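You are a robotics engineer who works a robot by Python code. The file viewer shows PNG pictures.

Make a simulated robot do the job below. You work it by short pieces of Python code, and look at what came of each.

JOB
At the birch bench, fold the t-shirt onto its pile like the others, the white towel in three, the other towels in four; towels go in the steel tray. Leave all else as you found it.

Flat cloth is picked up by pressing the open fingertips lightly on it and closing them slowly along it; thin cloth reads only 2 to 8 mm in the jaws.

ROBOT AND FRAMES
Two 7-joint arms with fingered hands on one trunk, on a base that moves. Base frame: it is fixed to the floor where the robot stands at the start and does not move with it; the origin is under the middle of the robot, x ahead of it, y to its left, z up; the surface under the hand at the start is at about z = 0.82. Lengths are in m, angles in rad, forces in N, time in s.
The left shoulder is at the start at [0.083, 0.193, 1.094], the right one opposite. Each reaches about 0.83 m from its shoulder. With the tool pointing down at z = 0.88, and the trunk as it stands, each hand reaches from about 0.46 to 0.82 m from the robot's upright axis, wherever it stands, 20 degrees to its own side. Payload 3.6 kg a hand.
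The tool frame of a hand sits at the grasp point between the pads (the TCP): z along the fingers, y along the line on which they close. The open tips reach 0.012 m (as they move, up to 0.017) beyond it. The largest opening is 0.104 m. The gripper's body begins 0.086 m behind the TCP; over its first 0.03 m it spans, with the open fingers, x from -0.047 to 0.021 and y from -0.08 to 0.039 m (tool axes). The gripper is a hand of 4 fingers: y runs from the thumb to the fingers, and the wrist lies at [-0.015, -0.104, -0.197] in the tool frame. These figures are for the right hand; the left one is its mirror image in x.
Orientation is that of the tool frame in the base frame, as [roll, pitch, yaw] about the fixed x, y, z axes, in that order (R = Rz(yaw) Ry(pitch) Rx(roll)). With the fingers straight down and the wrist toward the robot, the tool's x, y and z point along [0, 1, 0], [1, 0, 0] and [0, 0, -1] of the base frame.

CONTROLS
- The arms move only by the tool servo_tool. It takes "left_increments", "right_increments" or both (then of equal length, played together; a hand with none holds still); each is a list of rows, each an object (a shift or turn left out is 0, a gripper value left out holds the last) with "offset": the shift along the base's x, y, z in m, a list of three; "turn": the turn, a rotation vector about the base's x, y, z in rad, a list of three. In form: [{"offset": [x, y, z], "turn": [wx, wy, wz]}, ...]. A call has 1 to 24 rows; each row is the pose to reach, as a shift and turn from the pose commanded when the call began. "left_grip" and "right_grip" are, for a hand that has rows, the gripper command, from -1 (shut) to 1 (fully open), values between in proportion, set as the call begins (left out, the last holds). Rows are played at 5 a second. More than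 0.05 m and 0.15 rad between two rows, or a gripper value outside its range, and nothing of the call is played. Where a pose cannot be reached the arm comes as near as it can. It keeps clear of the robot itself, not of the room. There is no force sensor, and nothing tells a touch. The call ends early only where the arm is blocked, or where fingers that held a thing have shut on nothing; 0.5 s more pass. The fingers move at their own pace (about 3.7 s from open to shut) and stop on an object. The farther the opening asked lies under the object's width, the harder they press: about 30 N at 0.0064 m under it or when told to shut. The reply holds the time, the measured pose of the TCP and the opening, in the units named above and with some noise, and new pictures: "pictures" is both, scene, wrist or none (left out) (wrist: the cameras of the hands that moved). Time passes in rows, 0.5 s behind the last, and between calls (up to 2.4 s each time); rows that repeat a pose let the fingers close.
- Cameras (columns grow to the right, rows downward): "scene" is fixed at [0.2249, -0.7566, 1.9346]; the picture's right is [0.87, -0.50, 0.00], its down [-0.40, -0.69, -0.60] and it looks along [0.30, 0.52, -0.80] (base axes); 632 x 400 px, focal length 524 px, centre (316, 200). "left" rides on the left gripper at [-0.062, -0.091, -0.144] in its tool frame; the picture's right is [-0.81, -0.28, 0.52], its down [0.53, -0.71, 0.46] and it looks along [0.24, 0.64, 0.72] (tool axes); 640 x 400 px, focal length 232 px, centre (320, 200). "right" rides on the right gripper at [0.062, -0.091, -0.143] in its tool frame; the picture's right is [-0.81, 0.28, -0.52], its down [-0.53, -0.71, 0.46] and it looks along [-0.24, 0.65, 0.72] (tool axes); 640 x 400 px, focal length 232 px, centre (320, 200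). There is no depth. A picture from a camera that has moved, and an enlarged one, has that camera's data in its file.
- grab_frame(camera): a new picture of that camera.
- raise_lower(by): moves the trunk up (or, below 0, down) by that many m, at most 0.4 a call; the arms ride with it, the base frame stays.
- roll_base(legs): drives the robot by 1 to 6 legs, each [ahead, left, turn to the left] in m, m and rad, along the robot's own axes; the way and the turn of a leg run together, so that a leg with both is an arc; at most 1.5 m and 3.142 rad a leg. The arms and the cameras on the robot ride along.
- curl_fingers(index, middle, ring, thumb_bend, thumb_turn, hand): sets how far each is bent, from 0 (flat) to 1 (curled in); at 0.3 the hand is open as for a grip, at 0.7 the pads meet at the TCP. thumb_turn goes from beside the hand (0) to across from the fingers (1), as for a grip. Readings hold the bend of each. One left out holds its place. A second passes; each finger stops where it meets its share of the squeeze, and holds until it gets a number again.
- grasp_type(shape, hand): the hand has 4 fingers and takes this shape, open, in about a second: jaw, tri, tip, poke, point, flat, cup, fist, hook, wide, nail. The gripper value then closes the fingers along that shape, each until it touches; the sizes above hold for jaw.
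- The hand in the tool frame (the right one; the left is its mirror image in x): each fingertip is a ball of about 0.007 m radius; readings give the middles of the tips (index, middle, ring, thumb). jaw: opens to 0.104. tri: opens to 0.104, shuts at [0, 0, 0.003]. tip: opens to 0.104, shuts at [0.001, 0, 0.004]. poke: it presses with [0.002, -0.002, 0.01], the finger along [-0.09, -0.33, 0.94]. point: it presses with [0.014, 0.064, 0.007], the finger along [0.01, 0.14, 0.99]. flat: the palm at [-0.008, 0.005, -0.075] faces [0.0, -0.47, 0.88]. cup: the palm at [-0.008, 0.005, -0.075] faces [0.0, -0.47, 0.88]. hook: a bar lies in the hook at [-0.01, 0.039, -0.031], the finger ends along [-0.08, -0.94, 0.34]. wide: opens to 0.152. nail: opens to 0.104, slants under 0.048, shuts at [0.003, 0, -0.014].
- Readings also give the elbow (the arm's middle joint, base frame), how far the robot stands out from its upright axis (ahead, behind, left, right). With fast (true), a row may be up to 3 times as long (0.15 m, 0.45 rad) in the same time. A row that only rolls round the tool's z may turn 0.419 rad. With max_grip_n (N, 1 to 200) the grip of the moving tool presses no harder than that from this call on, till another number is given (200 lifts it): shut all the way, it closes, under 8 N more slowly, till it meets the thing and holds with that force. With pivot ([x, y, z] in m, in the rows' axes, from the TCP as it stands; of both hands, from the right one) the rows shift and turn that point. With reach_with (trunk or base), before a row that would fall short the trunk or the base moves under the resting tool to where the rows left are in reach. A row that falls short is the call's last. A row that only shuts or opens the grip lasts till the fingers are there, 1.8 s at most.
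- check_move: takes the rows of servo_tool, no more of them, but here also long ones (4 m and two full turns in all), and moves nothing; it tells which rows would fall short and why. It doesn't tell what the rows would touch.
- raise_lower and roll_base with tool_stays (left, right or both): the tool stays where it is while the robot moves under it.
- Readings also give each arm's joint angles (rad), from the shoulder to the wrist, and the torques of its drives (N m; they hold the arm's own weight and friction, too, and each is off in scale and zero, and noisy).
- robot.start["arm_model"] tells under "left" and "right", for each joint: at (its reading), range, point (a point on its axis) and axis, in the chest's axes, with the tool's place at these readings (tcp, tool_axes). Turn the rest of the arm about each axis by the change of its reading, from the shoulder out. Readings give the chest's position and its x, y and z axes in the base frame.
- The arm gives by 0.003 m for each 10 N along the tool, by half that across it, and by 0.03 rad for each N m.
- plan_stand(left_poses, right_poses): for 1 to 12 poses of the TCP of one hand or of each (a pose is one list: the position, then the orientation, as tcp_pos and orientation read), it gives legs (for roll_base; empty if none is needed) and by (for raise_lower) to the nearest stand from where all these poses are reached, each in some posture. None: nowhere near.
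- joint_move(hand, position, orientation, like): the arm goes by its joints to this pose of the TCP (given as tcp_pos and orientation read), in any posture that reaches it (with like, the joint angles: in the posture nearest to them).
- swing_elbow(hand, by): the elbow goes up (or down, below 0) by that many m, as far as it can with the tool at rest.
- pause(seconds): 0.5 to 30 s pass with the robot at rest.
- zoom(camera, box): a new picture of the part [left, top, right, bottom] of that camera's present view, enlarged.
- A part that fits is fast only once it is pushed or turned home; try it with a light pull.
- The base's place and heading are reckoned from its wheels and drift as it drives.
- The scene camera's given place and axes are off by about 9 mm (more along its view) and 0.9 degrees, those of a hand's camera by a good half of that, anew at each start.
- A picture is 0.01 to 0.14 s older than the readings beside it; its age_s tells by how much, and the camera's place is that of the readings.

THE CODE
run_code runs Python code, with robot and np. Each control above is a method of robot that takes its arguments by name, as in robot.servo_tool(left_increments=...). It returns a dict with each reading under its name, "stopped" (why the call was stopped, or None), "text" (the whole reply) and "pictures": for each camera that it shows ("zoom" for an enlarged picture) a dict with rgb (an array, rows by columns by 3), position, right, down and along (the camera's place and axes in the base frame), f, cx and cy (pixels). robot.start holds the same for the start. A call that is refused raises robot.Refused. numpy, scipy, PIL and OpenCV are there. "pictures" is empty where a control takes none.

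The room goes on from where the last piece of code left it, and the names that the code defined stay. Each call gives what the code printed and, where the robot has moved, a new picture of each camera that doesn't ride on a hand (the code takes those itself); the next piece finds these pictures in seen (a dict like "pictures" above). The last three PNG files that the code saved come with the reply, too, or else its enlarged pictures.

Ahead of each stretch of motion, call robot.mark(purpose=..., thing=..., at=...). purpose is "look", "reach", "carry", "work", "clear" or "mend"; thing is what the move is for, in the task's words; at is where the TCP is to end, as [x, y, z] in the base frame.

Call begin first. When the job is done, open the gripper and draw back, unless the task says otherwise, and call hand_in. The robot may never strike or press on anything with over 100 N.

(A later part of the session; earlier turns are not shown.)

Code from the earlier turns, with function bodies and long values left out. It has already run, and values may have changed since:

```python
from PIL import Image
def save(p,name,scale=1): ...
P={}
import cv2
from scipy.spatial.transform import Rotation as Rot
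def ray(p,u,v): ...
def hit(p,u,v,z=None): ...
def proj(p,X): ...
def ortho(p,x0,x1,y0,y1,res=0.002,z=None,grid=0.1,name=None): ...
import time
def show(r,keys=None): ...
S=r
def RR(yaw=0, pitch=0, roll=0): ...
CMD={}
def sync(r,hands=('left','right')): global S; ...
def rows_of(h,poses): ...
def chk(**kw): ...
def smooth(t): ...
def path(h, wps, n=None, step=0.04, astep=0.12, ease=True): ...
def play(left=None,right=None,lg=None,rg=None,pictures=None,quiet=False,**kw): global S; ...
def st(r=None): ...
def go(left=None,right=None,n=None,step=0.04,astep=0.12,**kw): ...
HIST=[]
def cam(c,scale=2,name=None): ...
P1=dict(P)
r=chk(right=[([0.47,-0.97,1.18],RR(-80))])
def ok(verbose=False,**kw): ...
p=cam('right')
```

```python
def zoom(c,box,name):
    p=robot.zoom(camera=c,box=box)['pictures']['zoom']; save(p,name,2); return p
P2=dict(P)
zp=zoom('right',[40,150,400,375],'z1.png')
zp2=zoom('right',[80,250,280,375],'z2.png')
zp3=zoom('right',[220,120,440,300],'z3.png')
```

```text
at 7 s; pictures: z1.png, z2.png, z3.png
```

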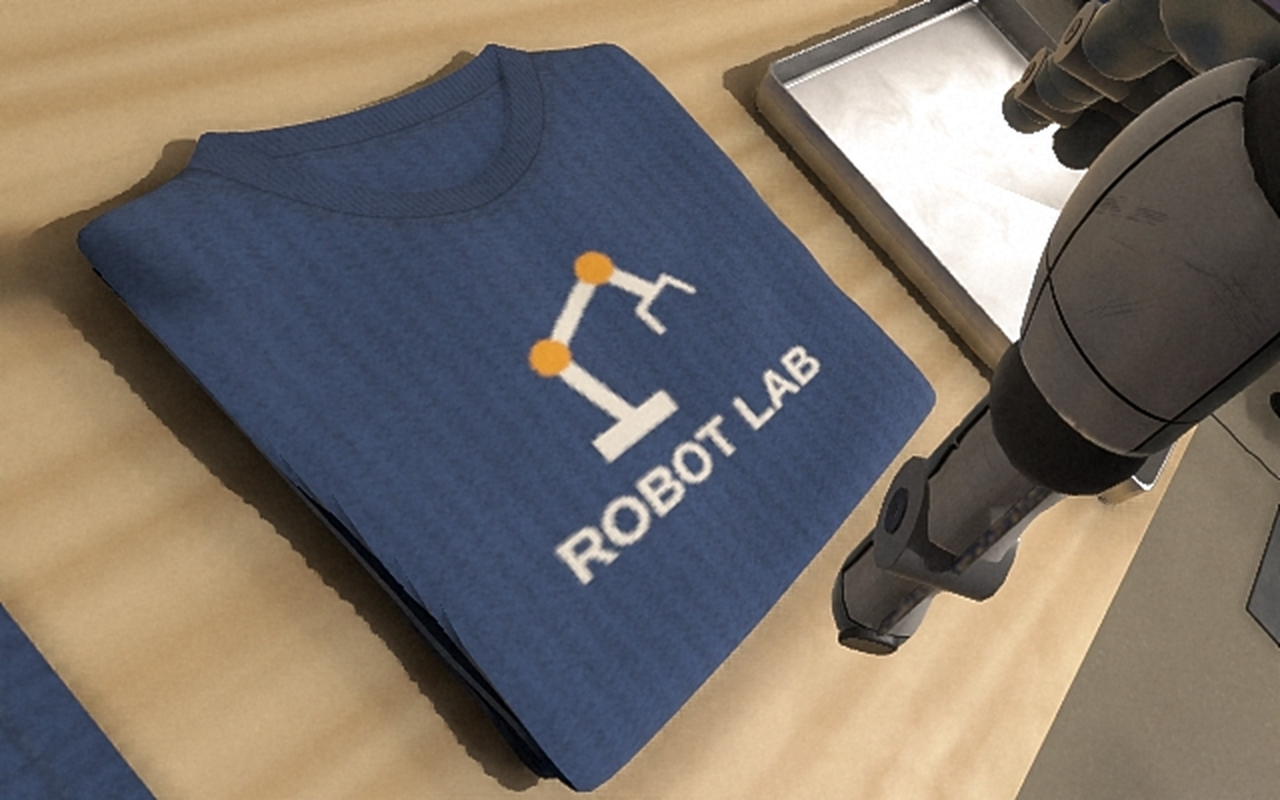

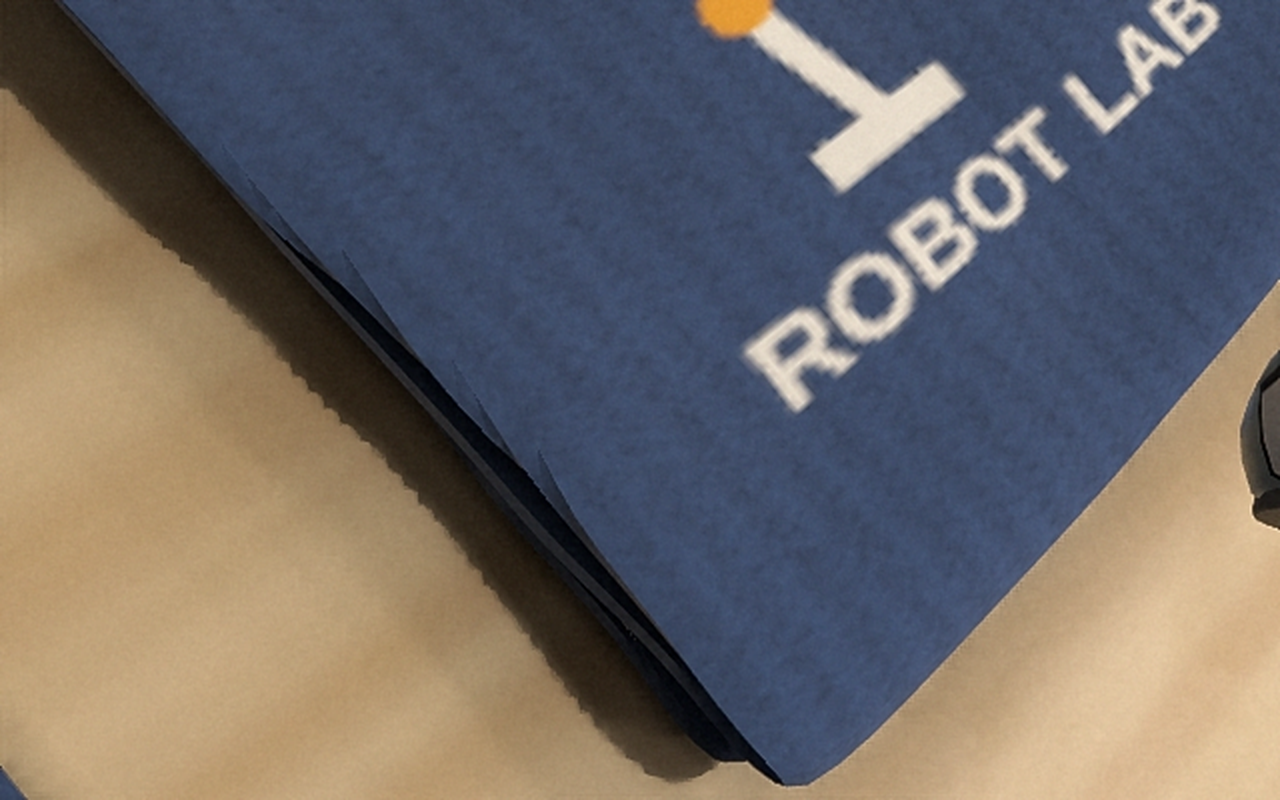

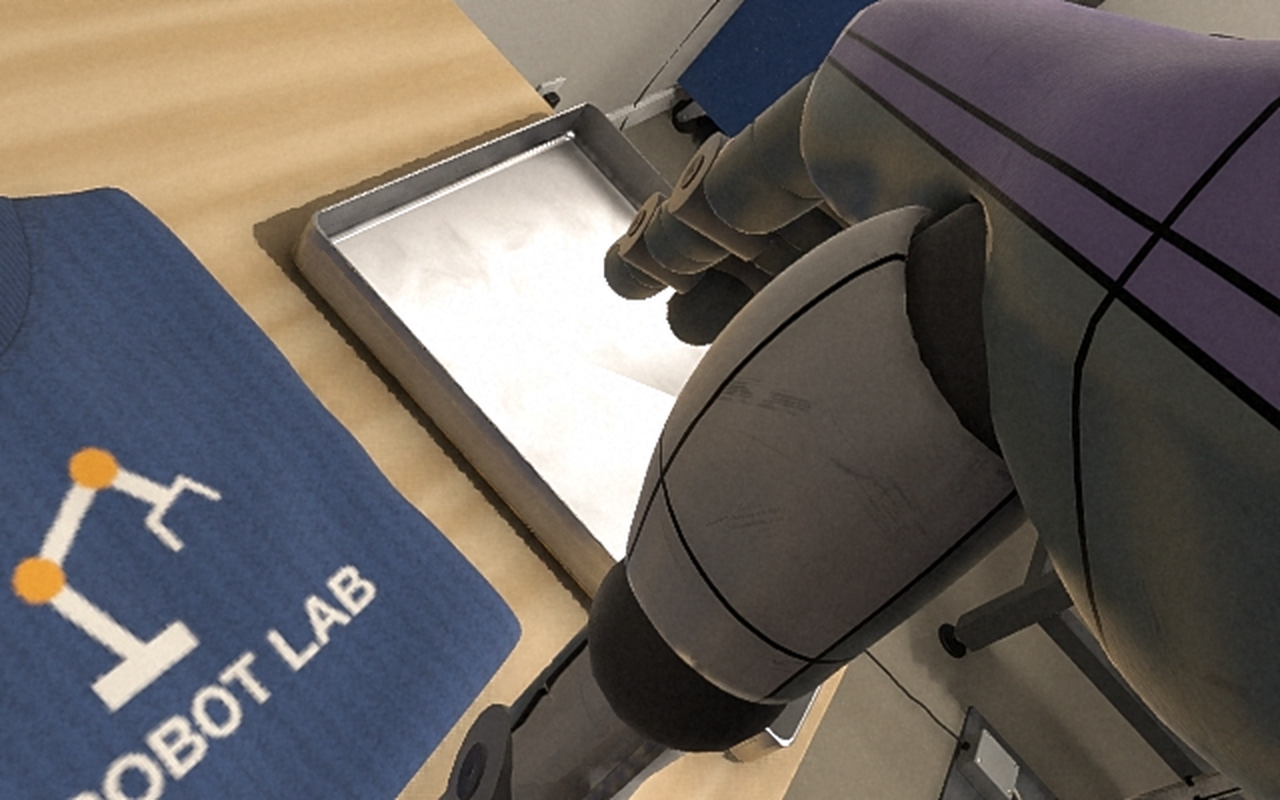

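```python
def tri(obs):
    A=np.zeros((3,3));b=np.zeros(3)
    for p,u,v in obs:
        o,d=ray(p,u,v); M=np.eye(3)-np.outer(d,d); A+=M;b+=M@o
    X=np.linalg.solve(A,b)
    return np.round(X,4),[np.round(proj(p,X)[0]-[u,v],1) for p,u,v in obs]
R1=P1['right'];R2=P2['right'];L1=P1['left']
R0p=robot.start['pictures'].get('right')
print(robot.start['pictures'].keys())
print('dot1',tri([(R1,868/2,603/2),(R2,388/2,501/2)]))
print('dot2',tri([(R1,897/2,592/2),(R2,414/2,451/2)]))
print('near-left corner',tri([(R1,779/2,765/2),(R2,404/2,744/2)]))
# shirt points from pictures before: armpit far, sleeve corners
print('armpit far',tri([(R1,473/2,134/2),(L1,740/2,187/2)]))
print('sleeve low',tri([(R1,505/2,130/2),(L1,736/2,158/2)]))
print('sleeve top',tri([(R1,444/2,36/2),(L1,622/2,200/2)]))
for nm,(u,v) in {'armpit':(473,134),'slow':(505,130),'stop':(444,36),'near edge':(0,558),'near edge2':(600,799),'hem':(650,799),'hem2':(696,580),'far':(690,298)}.items():
    print(nm,np.round(hit(R1,u/2,v/2),3))
ortho(R2,0.35,0.95,-1.35,-0.8,0.0007,z=0.86,grid=0.05,name='o1.png')
ortho(R1,0.2,1.1,-1.3,-0.1,0.001,name='o2.png')
ortho(L1,0.2,1.1,-0.9,0.3,0.001,name='o3.png')
```

```text
dict_keys(['scene', 'right', 'left'])
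dot1 (array([ 0.6272, -1.0268,  0.8496]), [array([-0.2, -0.5]), array([0.5, 0.3])])
dot2 (array([ 0.6585, -1.0762,  0.8496]), [array([0.1, 0.4]), array([-0.4, -0.2])])
near-left corner (array([ 0.4626, -0.926 ,  0.8416]), [array([-0.6, -2.5]), array([1.9, 0.8])])
armpit far (array([ 0.9044, -0.4192,  0.8296]), [array([-0.4,  0.8]), array([-0.4, -0.8])])
sleeve low (array([ 0.9491, -0.4368,  0.8317]), [array([-0.2,  0.5]), array([-0.3, -0.5])])
sleeve top (array([ 1.0347, -0.3055,  0.832 ]), [array([-0.2,  0.6]), array([-0.3, -0.4])])
armpit [ 0.922 -0.413  0.82 ]
slow [ 0.97  -0.431  0.82 ]
stop [ 1.06  -0.294  0.82 ]
near edge [ 0.407 -0.45   0.82 ]
near edge2 [ 0.403 -0.796  0.82 ]
hem [ 0.413 -0.834  0.82 ]
hem2 [ 0.57  -0.835  0.82 ]
far [ 0.918 -0.739  0.82 ]
at 7 s; pictures: o1.png, o2.png, o3.png
```

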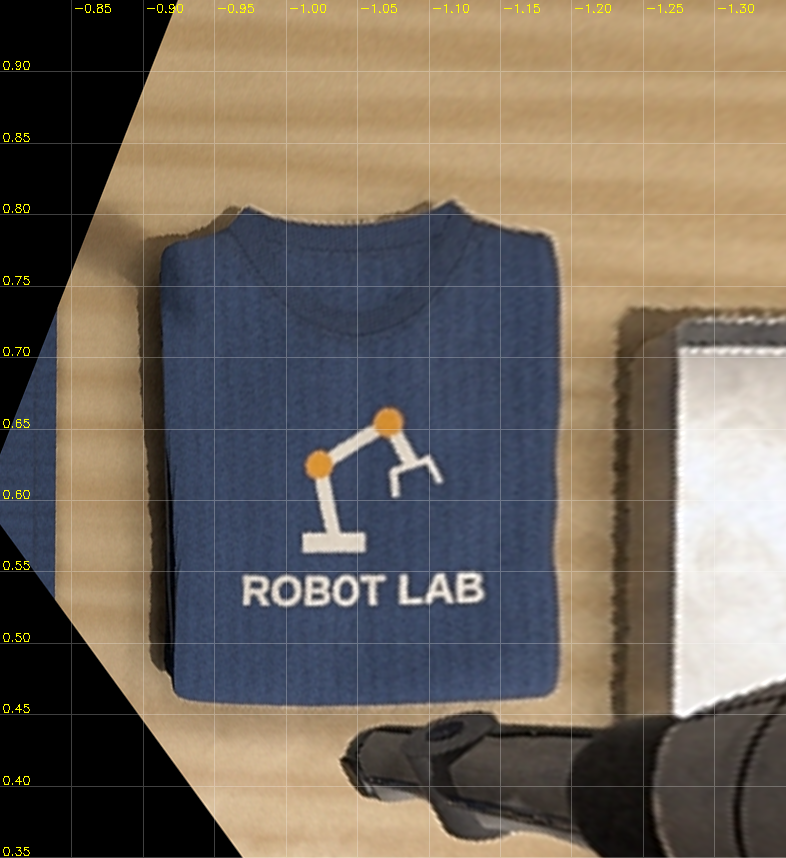

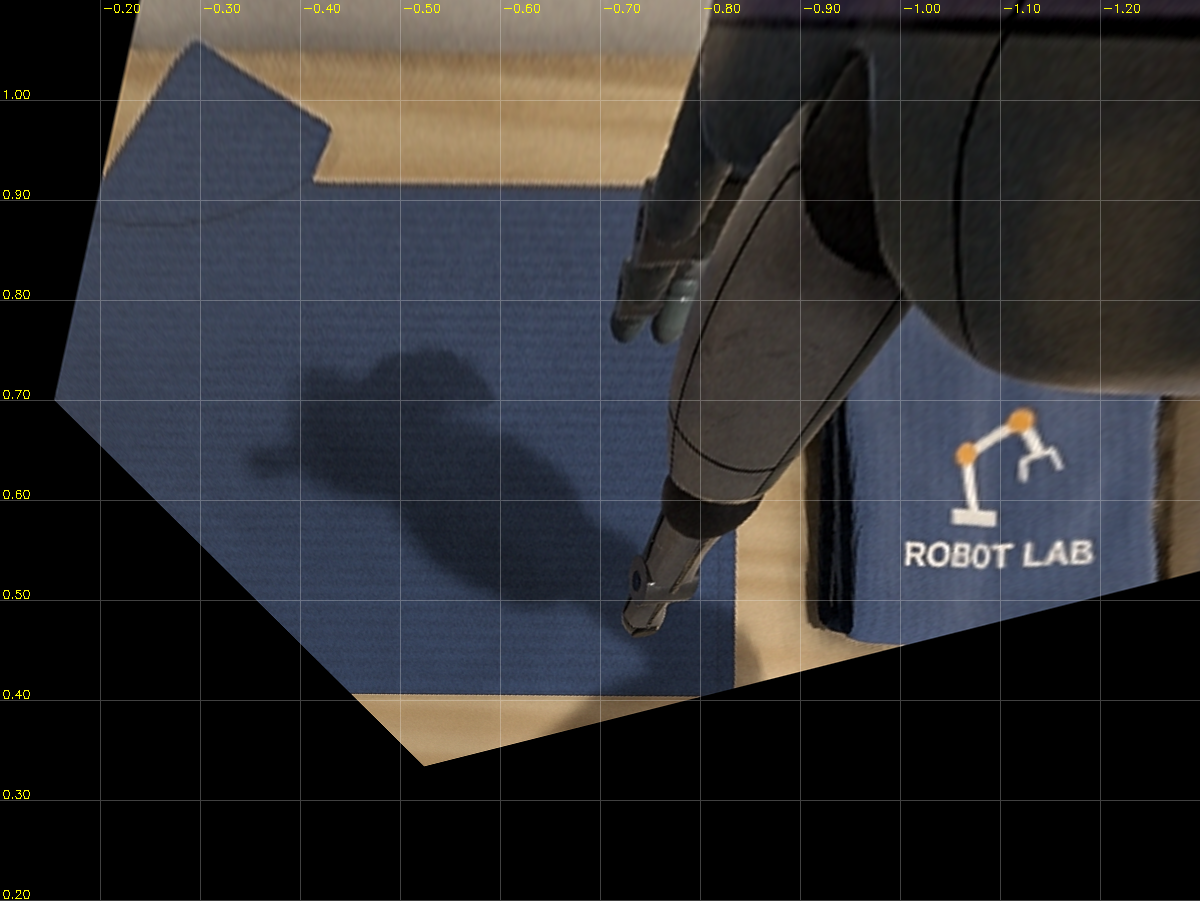

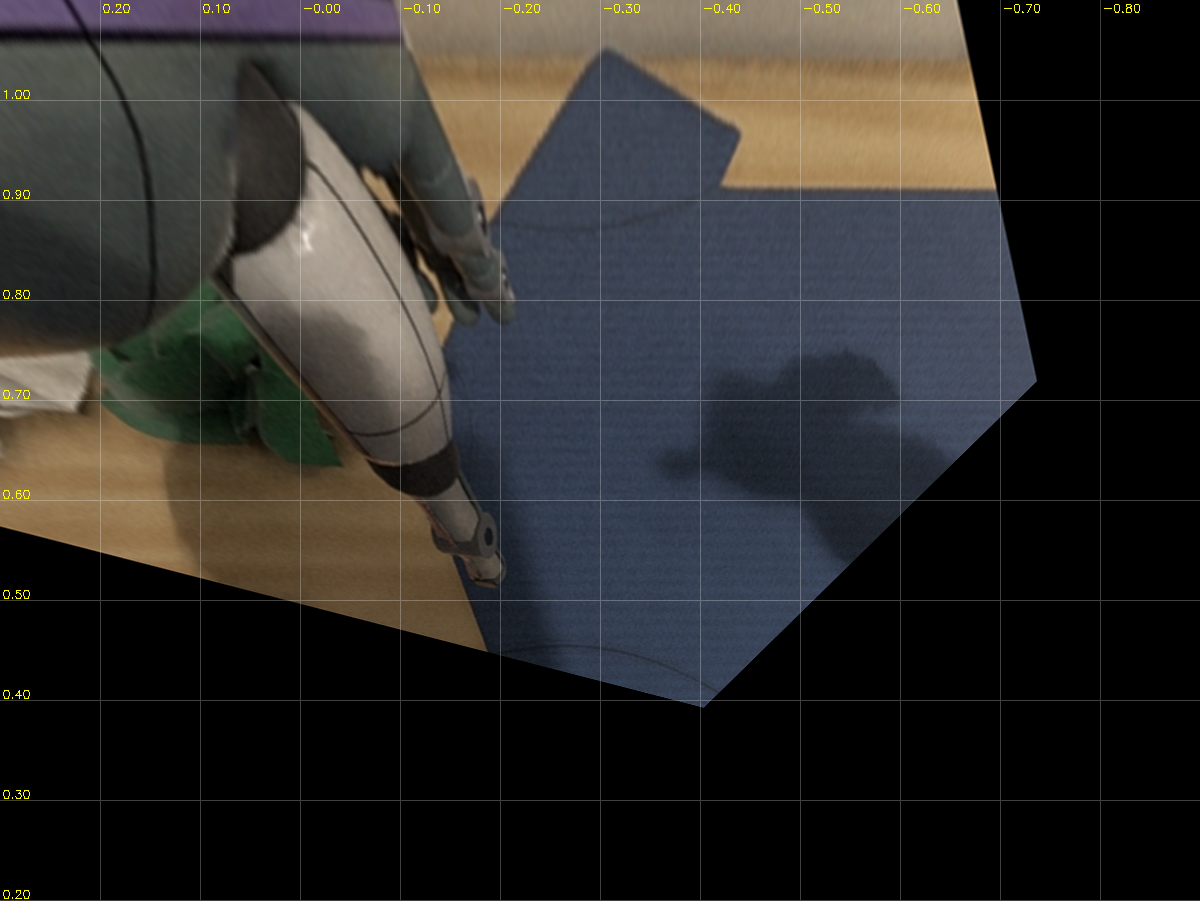

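```python
def pose6(p,q): return [float(x) for x in p]+[float(x) for x in q.as_euler('xyz')]
def stand(left=None,right=None):
    a={}
    if left: a['left_poses']=[pose6(*x) for x in left]
    if right: a['right_poses']=[pose6(*x) for x in right]
    r=robot.plan_stand(**a); print(r['text'].replace('\n',' | ')); return r
for pit in (0,15,30):
    print(pit)
    stand(left=[([1.01,-0.31,0.835],RR(0,pit)),([0.57,-0.31,0.85],RR(0,30))],right=[([0.89,-0.81,0.835],RR(0,pit)),([0.70,-0.81,0.85],RR(0,30))])
    stand(left=[([1.01,-0.31,0.835],RR(0,pit))])
    stand(left=[([0.89,-0.25,0.835],RR(0,pit))])
stand(left=[([0.30,-0.31,0.835],RR(0,0))],right=[([0.42,-0.81,0.835],RR(0,0))])
stand(left=[([0.30,-0.31,0.835],RR(0,0)),([0.75,-0.31,0.85],RR(0,0))],right=[([0.42,-0.81,0.835],RR(0,0)),([0.62,-0.81,0.85],RR(0,0))])
ok(True,left=[([0.89,-0.25,0.835],RR(0,15))])
ok(True,left=[([1.01,-0.3,0.835],RR(0,15))])
```

```text
0
legs: [[0.3, -0.075, 0.0], [0.0, 0.0, -0.262]] | by: 0.1
legs: [[0.3, 0.0, 0.0], [0.0, 0.0, -0.262]] | by: 0.1
legs: [[0.225, 0.0, 0.0]] | by: 0.0
15
legs: [[0.3, -0.075, 0.0], [0.0, 0.0, -0.262]] | by: 0.1
legs: [[0.3, 0.0, 0.0], [0.0, 0.0, -0.262]] | by: 0.1
legs: [[0.225, 0.0, 0.0]] | by: 0.0
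30
legs: [[0.3, -0.075, 0.0], [0.0, 0.0, -0.262]] | by: 0.1
legs: [[0.225, 0.0, 0.0], [0.0, 0.0, -0.262]] | by: 0.0
legs: [[0.15, 0.0, 0.0]] | by: -0.1
legs: [] | by: 0.2
legs: [[0.225, -0.075, 0.0]] | by: 0.2
left hand would fall short: row 1 (row 1: the arm is stretched; short by 0.07 m and 0.052 rad; no clear posture reaches the last pose from here; it does with the base 0.1 m ahead and 0.0 to the left and the trunk moved by -0.15; with reach_with the robot looks for a place from which the rows are in reach)
left hand would fall short: row 1 (row 1: the arm is stretched; short by 0.201 m and 0.105 rad; no clear posture reaches the last pose from here; it does with the base 0.2 m ahead and 0.0 to the left and the trunk moved by -0.15; with reach_with the robot looks for a place from which the rows are in reach)
at 7 s; pictures: scene
```

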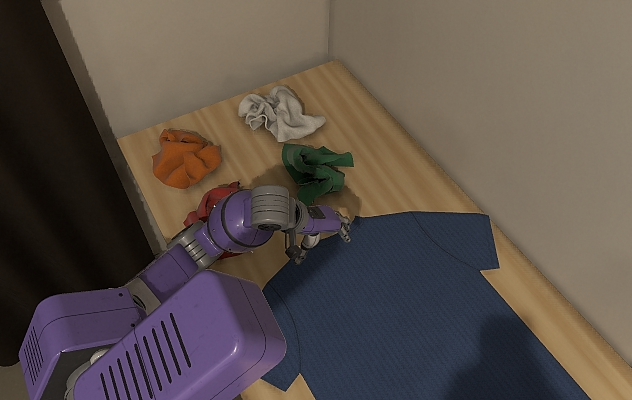

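```python
sp=robot.start['pictures']['scene']
im=Image.fromarray(sp['rgb'].astype(np.uint8)).crop((0,200,260,400)).resize((1300,1000),Image.LANCZOS)
im=Image.fromarray((255*(np.asarray(im)/255.)**0.7).astype(np.uint8)); im.save('z1.png')
def hity(p,u,v,y):
    o,d=ray(p,u,v); return np.round(o+d*(y-o[1])/d[1],3)
for nm,uv in {'knee':(165,383),'kneefront':(178,385),'thigh':(75,375),'ring':(45,360),'ring0':(0,380),'waist':(50,300)}.items():
    print(nm,[hity(sp,*uv,y) for y in(0,-0.06,-0.12)])
```

```text
knee [array([0.07 , 0.   , 0.138]), array([ 0.082, -0.06 ,  0.28 ]), array([ 0.094, -0.12 ,  0.423])]
kneefront [array([0.101, 0.   , 0.067]), array([ 0.111, -0.06 ,  0.215]), array([ 0.12 , -0.12 ,  0.363])]
thigh [array([-0.109, -0.   ,  0.484]), array([-0.082, -0.06 ,  0.599]), array([-0.056, -0.12 ,  0.714])]
ring [array([-0.131,  0.   ,  0.63 ]), array([-0.103, -0.06 ,  0.734]), array([-0.074, -0.12 ,  0.837])]
ring0 [array([-0.236,  0.   ,  0.638]), array([-0.2 , -0.06,  0.74]), array([-0.163, -0.12 ,  0.843])]
waist [array([-0.026,  0.   ,  0.862]), array([-0.006, -0.06 ,  0.947]), array([ 0.014, -0.12 ,  1.032])]
at 7 s; pictures: z1.png
```

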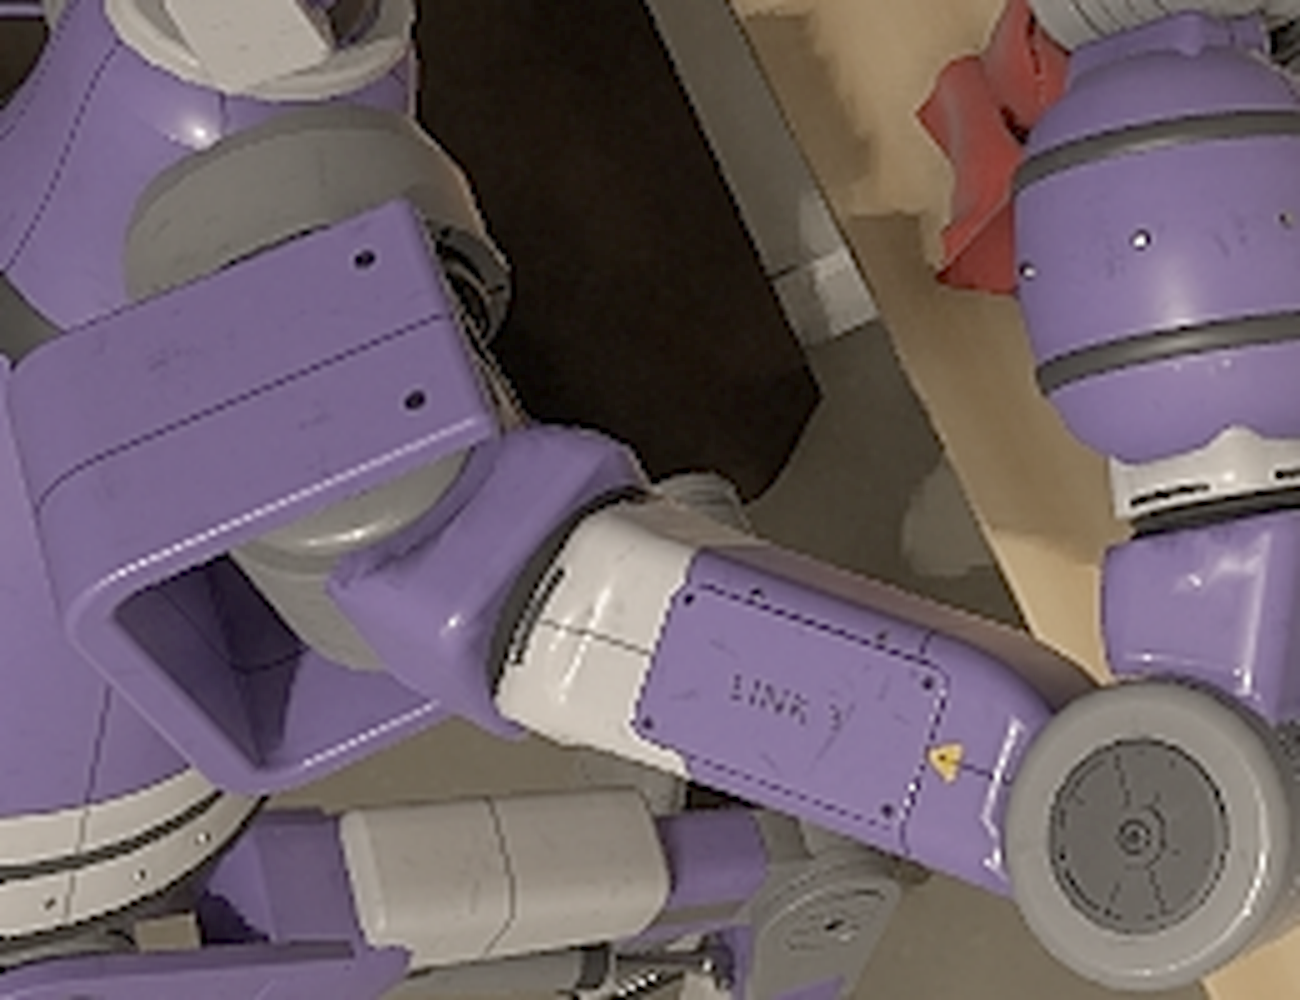

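```python
bx,by,bh=S['robot x, y, heading']
t0=time.time()
for pit in (-20,0,15,30,45):
    s=''
    for x in np.arange(0.2,0.92,0.05):
        s+=(' %.2f'%x if ok(left=[([bx+x,by+0.26,0.835],RR(0,pit))]) else '  -- ')
    print(pit,s)
print(time.time()-t0)
ok(True,left=[([bx+0.35,by+0.26,0.835],RR(0,0))])
```

```text
-20   --   --   --  0.35 0.40 0.45 0.50 0.55 0.60 0.65 0.70  --   --   --   -- 
0   --   --   --   --   --  0.45 0.50 0.55 0.60 0.65 0.70 0.75  --   --   -- 
15   --   --   --   --   --  0.45 0.50 0.55 0.60 0.65 0.70 0.75 0.80  --   -- 
30   --   --   --   --   --   --  0.50 0.55 0.60 0.65 0.70 0.75 0.80 0.85  -- 
45   --   --   --   --   --   --  0.50 0.55 0.60 0.65 0.70 0.75 0.80 0.85  -- 
23.860042572021484
left hand would fall short: row 1 (row 1: joint 4 at its end (1 is at the shoulder); short by 0.092 m and 0.0 rad; the last pose is in reach with the trunk moved by 0.1 m; with reach_with the robot looks for a place from which the rows are in reach)
at 7 s; pictures: scene
```

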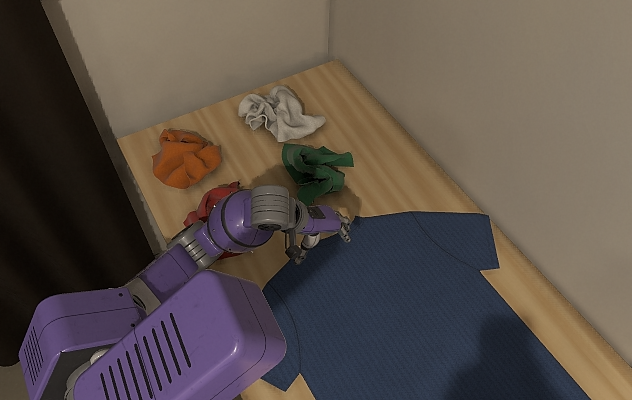

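```python
TR=[(0.0,S['chest position'],S['chest axes'],S['robot x, y, heading'])]
robot.mark(purpose='reach',thing='t-shirt',at=[0.30,-0.31,0.84])
r=robot.raise_lower(by=0.15,tool_stays='both'); show(r,['stopped','time','tcp','orient','joint ang','elbow','trunk','chest','robot','stands']); sync(r)
TR.append((0.15,S['chest position'],S['chest axes'],S['robot x, y, heading']))
```

```text
stopped None
time_s 10.2
left_tcp_pos [0.544, -0.2694, 0.9918]
left_orientation [-3.14, 0.0, 1.567]
left_joint angles [0.99, 0.649, -0.489, 1.897, 0.567, -1.56, 0.579]
left_elbow [0.225, -0.109, 1.062]
right_tcp_pos [0.5005, -0.9696, 1.1689]
right_orientation [3.002, 0.002, 0.384]
right_joint angles [2.382, 1.216, -1.855, 1.691, -2.187, 1.726, -1.616]
right_elbow [0.17, -0.955, 1.304]
trunk travel left (down, up) [-0.476, 0.061]
robot x, y, heading [0.0035, -0.4835, -0.005]
stands out [0.62, 0.26, 0.45, 0.57]
chest position [0.029, -0.4788, 1.2572]
chest axes [[0.9426, -0.0024, -0.334], [0.0026, 1.0, 0.0], [0.334, -0.0009, 0.9426]]
at 10 s; pictures: scene
```

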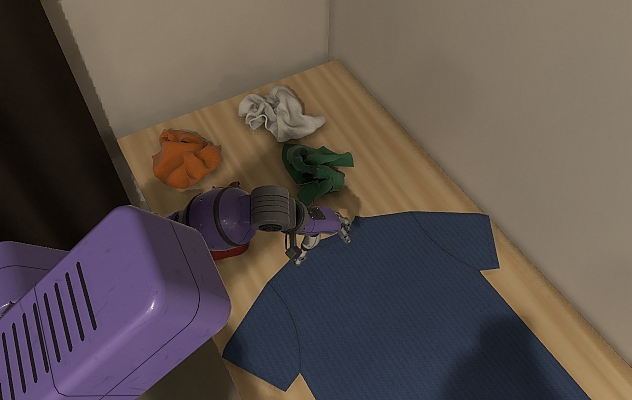

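```python
from scipy.optimize import least_squares
AM=robot.start['arm_model']
def fk(h,q):
    m=AM[h]; T=np.eye(3); t=np.zeros(3); pts=[];axs=[]
    for i in range(7):
        a=np.array(m['axis'][i]); a=a/np.linalg.norm(a); p=np.array(m['point'][i])
        pts.append(T@p+t); axs.append(T@a)
        Ri=Rot.from_rotvec(a*(q[i]-m['at'][i])).as_matrix()
        t=t+T@(p-Ri@p); T=T@Ri
    return T@np.array(m['tcp'])+t, T@np.array(m['tool_axes']).T, np.array(pts), np.array(axs)
def chest(r=None):
    r=r or S; return np.array(r['chest position']),np.array(r['chest axes']).T
c,C=chest()
for h in('left','right'):
    p,Rm,pts,_=fk(h,S[h+'_joint angles']); print(h,c+C@p,S[h+'_tcp_pos'],c+C@pts[3],S[h+'_elbow'])
def ik(h,pos,rot,q0,ch=None,it=60):
    c,C=ch or chest()
    pt=C.T@(np.array(pos)-c); Rt=C.T@rot.as_matrix()
    lo,hi=np.array(AM[h]['range']).T
    q=np.clip(np.array(q0,float),lo,hi)
    for k in range(it):
        p,Rm,pts,axs=fk(h,q)
        e=np.concatenate([pt-p,0.3*Rot.from_matrix(Rt@Rm.T).as_rotvec()])
        if np.linalg.norm(e)<2e-4: break
        J=np.concatenate([np.cross(axs,p-pts).T,0.3*axs.T])
        free=np.ones(7,bool)
        for _ in range(3):
            Jf=J*free
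            dq=Jf.T@np.linalg.solve(Jf@Jf.T+1e-4*np.eye(6),e)
            bad=((q<=lo+1e-6)&(dq<0))|((q>=hi-1e-6)&(dq>0))
            if not (bad&free).any(): break
            free&=~bad
        dq*=min(1,0.3/max(1e-9,np.abs(dq).max()))
        q=np.clip(q+dq,lo,hi)
    return q,np.linalg.norm(e),c+C@pts[3]
for pit in (-20,0,20):
    q=S['left_joint angles']; s=''
    for x in np.arange(0.15,0.92,0.05):
        q1,e,el=ik('left',[x,-0.48+0.25,0.835],RR(0,pit),q)
        s+=(' %.2f'%x if e<1e-3 else '  -- ')
    print(pit,s)
sc1=cam('scene',0)
zs=robot.zoom(camera='scene',box=[200,150,530,400])['pictures']['zoom']; save(zs,'z1.png',2)
print({k:v for k,v in zs.items() if k!='rgb'})
ortho(sc1,0.2,1.1,-0.8,0.5,0.001,name='o1.png')
```

```text
left [ 0.54418285 -0.26988114  0.99215425] [0.544, -0.2694, 0.9918] [ 0.22469891 -0.10904511  1.06152974] [0.225, -0.109, 1.062]
right [ 0.50020329 -0.96950934  1.16836875] [0.5005, -0.9696, 1.1689] [ 0.17028869 -0.9545722   1.30429306] [0.17, -0.955, 1.304]
-20   --   --  0.25 0.30 0.35 0.40 0.45 0.50 0.55 0.60  --   --   --   --   --   -- 
0   --   --  0.25 0.30 0.35 0.40 0.45 0.50 0.55 0.60 0.65 0.70  --   --   --   -- 
20  0.15 0.20 0.25 0.30 0.35 0.40 0.45 0.50 0.55 0.60 0.65 0.70 0.75  --   --   -- 
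{'position': array([ 0.2249, -0.7566,  1.9346]), 'right': array([ 0.8655, -0.5009,  0.    ]), 'down': array([-0.3998, -0.6908, -0.6025]), 'along': array([ 0.3018,  0.5215, -0.7981]), 'f': 838.5, 'cx': 237.6, 'cy': 80.0, 'age_s': 0.015}
at 10 s; pictures: z1.png, o1.png
```

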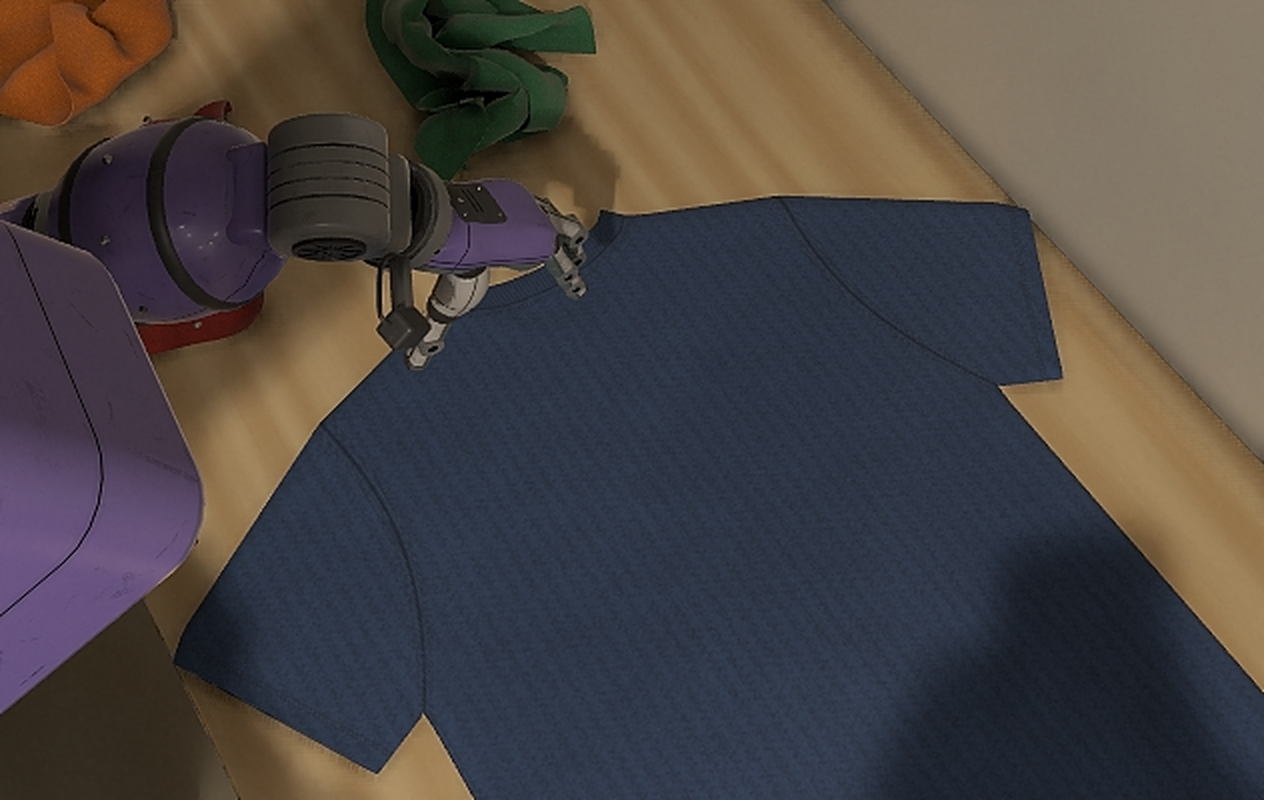

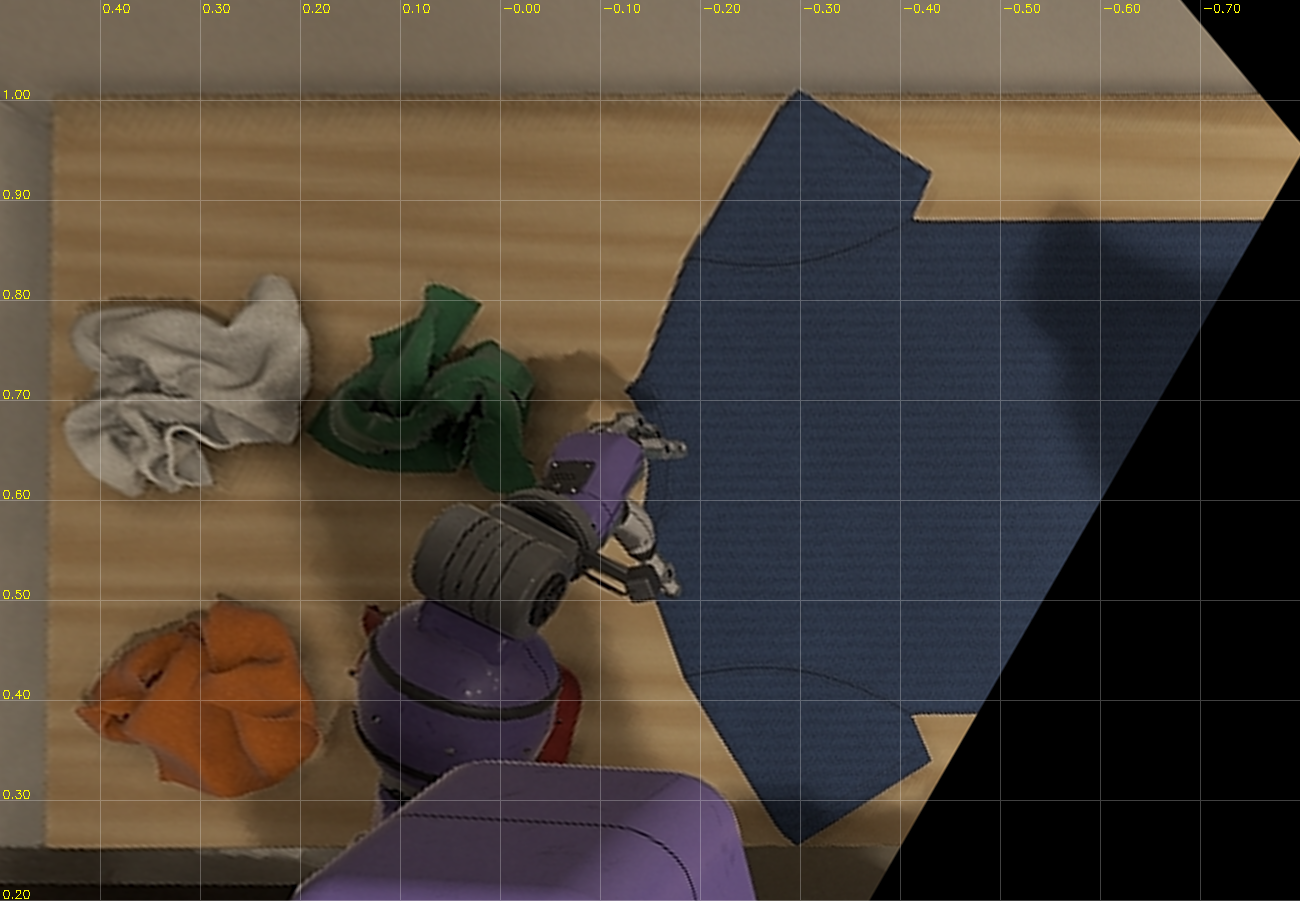

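```python
Lz=robot.zoom(camera='left',box=[230,140,430,360])['pictures']['zoom']
Rz=robot.zoom(camera='right',box=[220,140,420,360])['pictures']['zoom']
def tips(h,r=None):
    r=r or S
    q=Rot.from_euler('xyz',r[h+'_orientation']); return np.array(r[h+'_tcp_pos'])+q.apply(np.array(r[h+'_fingertips']))
def draw(p,pts,name,scale=2,rad=0.007,col=(0,255,0)):
    im=cv2.resize(np.ascontiguousarray(p['rgb']).astype(np.uint8),None,fx=scale,fy=scale,interpolation=cv2.INTER_CUBIC)
    uv,a=proj(p,np.array(pts))
    for (u,v),d in zip(uv,a):
        cv2.circle(im,(int(u*scale),int(v*scale)),max(2,int(rad*p['f']/d*scale)),col,1)
    Image.fromarray(im).save(name); return uv*scale
print(draw(Lz,tips('left'),'z1.png'))
print(draw(Rz,tips('right'),'z2.png'))
zt=robot.zoom(camera='scene',box=[270,200,380,290])['pictures']['zoom']
print(draw(zt,tips('left'),'z3.png'))
```

```text
[[559.24254102 182.18158781]
 [508.02278273 216.41728722]
 [447.85933813 242.41113947]
 [695.78355894 682.40817823]]
[[686.93788967 179.51622614]
 [737.9015934  212.92077489]
 [793.04214972 238.2909347 ]
 [548.74015785 675.71766829]]
[[907.50645739 359.8590079 ]
 [873.19315068 308.28392637]
 [840.17977464 246.46532017]
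 [468.76999591 549.51262485]]
at 10 s; pictures: z1.png, z2.png, z3.png
```

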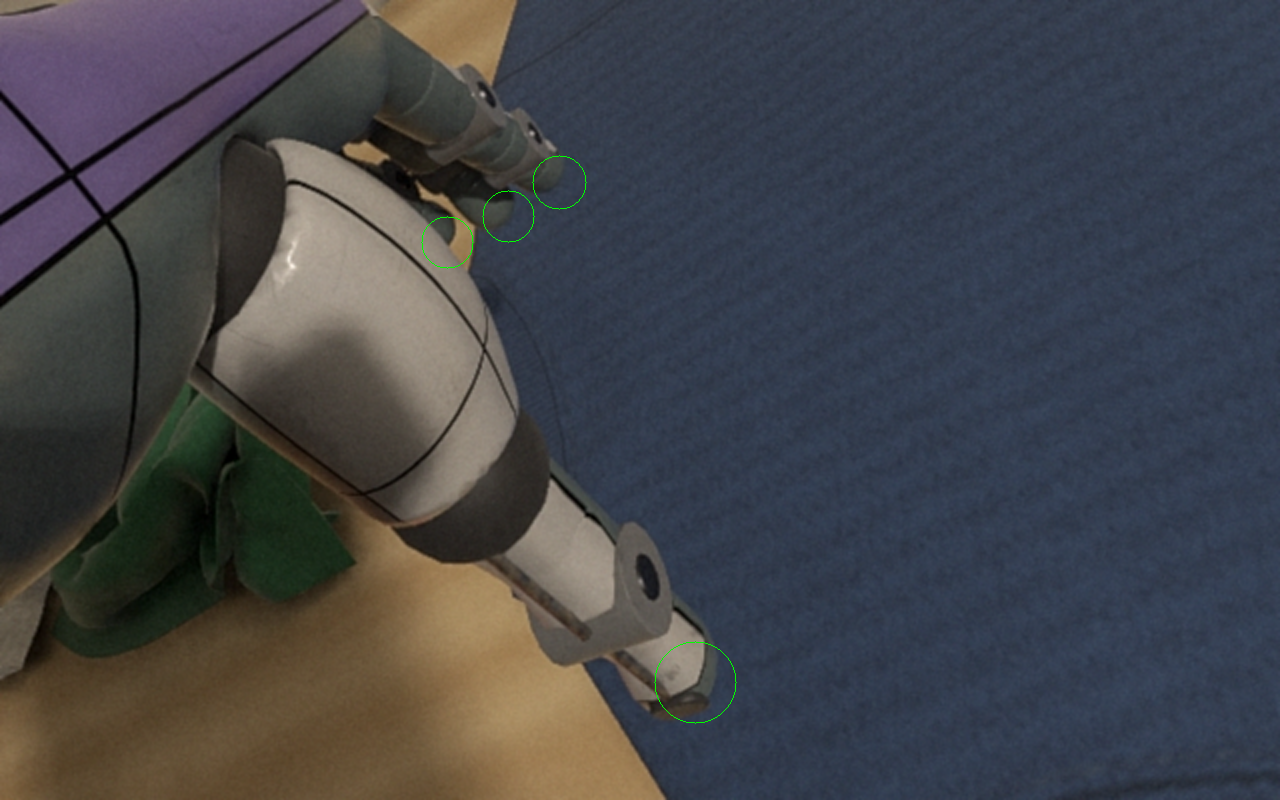

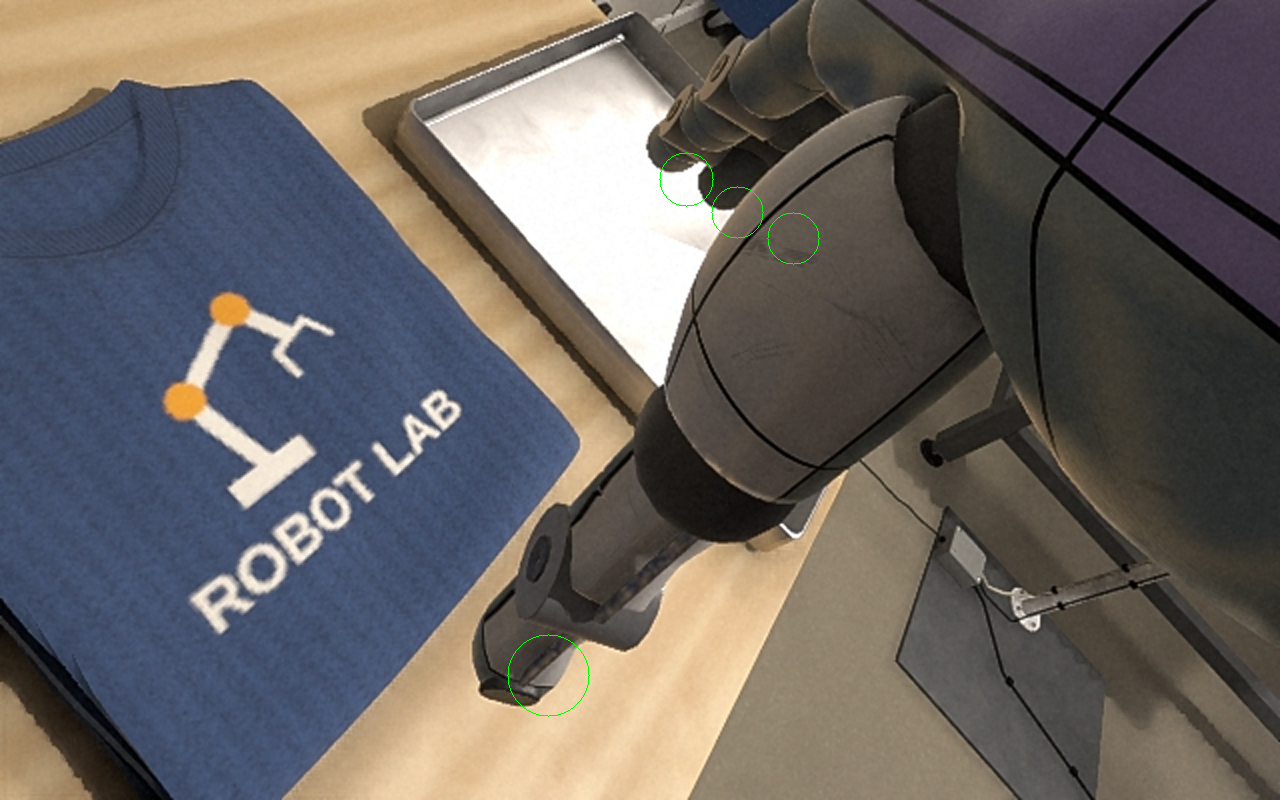

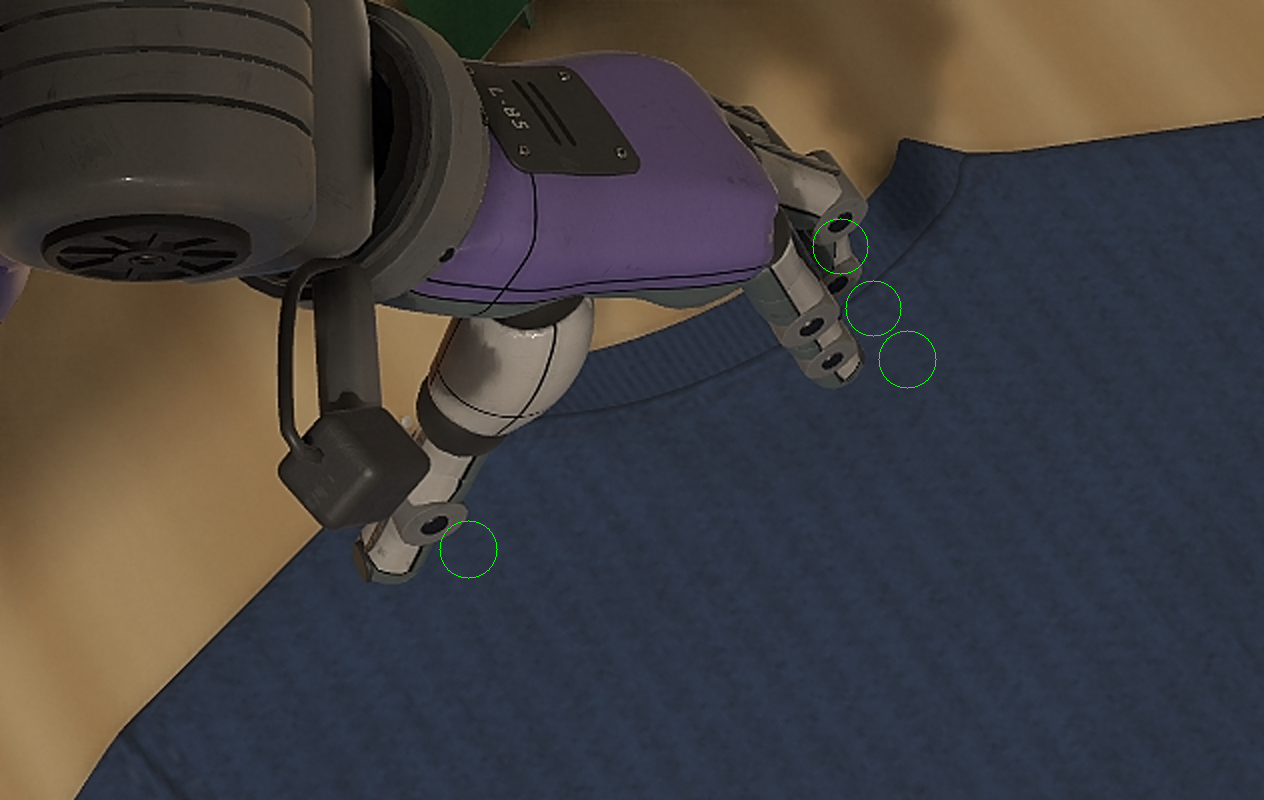

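```python
L0=robot.start['pictures']['left'];R0p=robot.start['pictures']['right'];S0=robot.start['pictures']['scene']
def corr(p,x):
    B=np.array([p['right'],p['down'],p['along']]).T
    U,_,V=np.linalg.svd(B); B=U@V
    B2=B@Rot.from_rotvec(x[3:6]).as_matrix()
    q=dict(p); q['position']=np.array(p['position'])+B@x[:3]; q['right'],q['down'],q['along']=B2.T
    return q
OBS=[] # (cam, picture, name or 3D, u, v, sigma px, stand id)
def add(c,p,d,sig=0.6,sc=2,stand=0):
    for k,(u,v) in d.items(): OBS.append((c,p,k,u/sc,v/sc,sig,stand))
add('scene',zs,dict(fneck=(602,210),fsh=(777,196),ftop=(1028,208),flow=(1062,378),farm=(1000,386),nsh=(321,424),ntop=(174,662),nlow=(377,773),narm=(423,713)),0.8)
add('scene',S0,dict(nneck=(608,480),g1=(567,288)),0.7)
add('right',R0p,dict(fneck=(552,319),nneck=(471,437),nsh=(444,650),fsh=(638,282),g1=(177,114),g2=(410,336)),0.7)
add('left',L0,dict(fneck=(1055,122),g1=(709,393),g2=(1057,263)),0.7)
add('right',R1,dict(farm=(473,134),flow=(505,130),ftop=(444,36),fsh=(297,2),d1=(868,603),d2=(897,592)),0.7,stand=1)
add('right',R2,dict(d1=(388,501),d2=(414,451)),0.7,stand=1)
add('left',L1,dict(farm=(740,187),flow=(736,158),ftop=(622,200),nsh=(724,797)),0.8,stand=1)
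tl=tips('left');tr=tips('right')
FIX=[('left',Lz,tl[0],537/2,164/2,2,-1),('left',Lz,tl[1],486/2,200/2,2,-1),('left',Lz,tl[3],676/2,675/2,3,-1),
('right',Rz,tr[0],673/2,146/2,2,-1),('right',Rz,tr[1],725/2,183/2,2,-1),('right',Rz,tr[3],514/2,666/2,3,-1),
('scene',zt,tl[3],390/2,555/2,3,1),('scene',zt,tl[0],833/2,361/2,3,1)]
FLAT={'fneck','fsh','flow','farm','nsh','nlow','narm','nneck'}
CAL={c:np.zeros(6) for c in('scene','left','right')}
def bundle(zprior=(0.823,0.01),verbose=True):
    names=sorted({o[2] for o in OBS}); ns=max([o[6] for o in OBS+FIX])+1
    X0={}
    for n in names:
        o=[o for o in OBS if o[2]==n][0]; X0[n]=hit(o[1],o[3],o[4],0.825)
    ci={'scene':0,'left':6,'right':12}
    def unpack(x): return x[:18],x[18],x[19:19+2*ns].reshape(-1,2),dict(zip(names,x[19+2*ns:].reshape(-1,3)))
    def res(x):
        cx,z,dr,X=unpack(x); r=[]
        for c,p,k,u,v,s,sd in OBS:
            Y=X[k]-(np.r_[dr[sd],0] if c!='scene' else 0)
            r+=list((proj(corr(p,cx[ci[c]:ci[c]+6]),Y)[0]-[u,v])/s)
        for c,p,Y,u,v,s,sd in FIX:
            if sd>=0: Y=Y+np.r_[dr[sd],0]
            r+=list((proj(corr(p,cx[ci[c]:ci[c]+6]),Y)[0]-[u,v])/s)
        for n in names:
            if n in FLAT: r.append((X[n][2]-z)/0.0007)
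            else: r.append((X[n][2]-z)/(0.004 if n in('ntop','ftop') else 0.05))
        r+=list(cx[0:6]/[.007,.007,.014,.011,.011,.011])+list(cx[6:12]/[.004,.004,.007,.006,.006,.006])+list(cx[12:18]/[.004,.004,.007,.006,.006,.006])
        r.append((z-zprior[0])/zprior[1]); r+=list(dr[0]/1e-4)+list(dr[1:].ravel()/0.005)
        return np.array(r)
    x0=np.concatenate([np.zeros(18),[0.823],np.zeros(2*ns),np.concatenate([X0[n] for n in names])])
    s=least_squares(res,x0,loss='soft_l1',x_scale=0.01)
    cx,z,dr,X=unpack(s.x)
    for c in ci: CAL[c]=cx[ci[c]:ci[c]+6]
    if verbose:
        print('z',z,'drift',dr.round(4),'rms',np.sqrt((s.fun**2).mean()))
        for c in ci: print(c,(CAL[c][:3]*1000).round(1),np.degrees(CAL[c][3:]).round(2))
        for n in names: print(n,X[n].round(4))
        print('sd z',np.sqrt(np.linalg.inv(s.jac.T@s.jac)[18,18]))
        print(s.fun[:2*len(OBS+FIX)].round(1))
    return z,dr,X
z,dr,X=bundle()
```

```text
z 0.8152834858106026 drift [[ 0.     -0.    ]
 [-0.0042  0.0029]] rms 3.427248477491199
scene [-4.1  6.4 -2.2] [ 0.45  0.96 -0.05]
left [4.7 2.7 2.5] [-0.36  0.08 -0.01]
right [7.9 5.9 8.8] [-0.37 -1.23  0.09]
d1 [ 0.619  -1.0226  0.8408]
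d2 [ 0.6516 -1.0738  0.837 ]
farm [ 0.9046 -0.418   0.8153]
flow [ 0.9511 -0.4362  0.8154]
fneck [ 0.7326 -0.1272  0.8154]
fsh [ 0.8677 -0.1903  0.8147]
ftop [ 1.037  -0.3017  0.8167]
g1 [0.6877 0.1923 0.8219]
g2 [ 0.628  -0.042   0.8187]
narm [ 0.3999 -0.4144  0.8153]
nlow [ 0.3544 -0.4336  0.8153]
nneck [ 0.5776 -0.1262  0.8154]
nsh [ 0.4414 -0.1861  0.8153]
ntop [ 0.2707 -0.2984  0.8153]
sd z 0.00390348756630795
[  0.8  -0.1   2.7   1.1  -0.2  -0.1  -0.2  -0.6  -0.2  -0.1  -0.   -0.4
  -0.   -0.   -0.   -0.   -0.   -0.    1.    0.2  -0.7  -0.8  -0.6   0.3
  -0.5   0.1   0.1  -0.6   1.7   0.   -0.1   1.    0.3  -0.5   0.1   0.2
  -0.4  -0.6   0.2   0.4  -0.1   0.6   0.6   0.8   0.2   0.4 -36.   -3.6
  -0.   -0.3   0.    1.    0.2   0.1  -0.7  -0.4  -0.4  -0.5   0.1   0.3
  -0.3  -0.    0.8   0.4   0.4   0.4   0.3   0.1  -1.5  -1.2   0.5   0.6
   1.    0.1  -0.3  -1.   -0.6   0.3  -1.4   1.1]
at 10 s; pictures: none, as the robot has not moved
```

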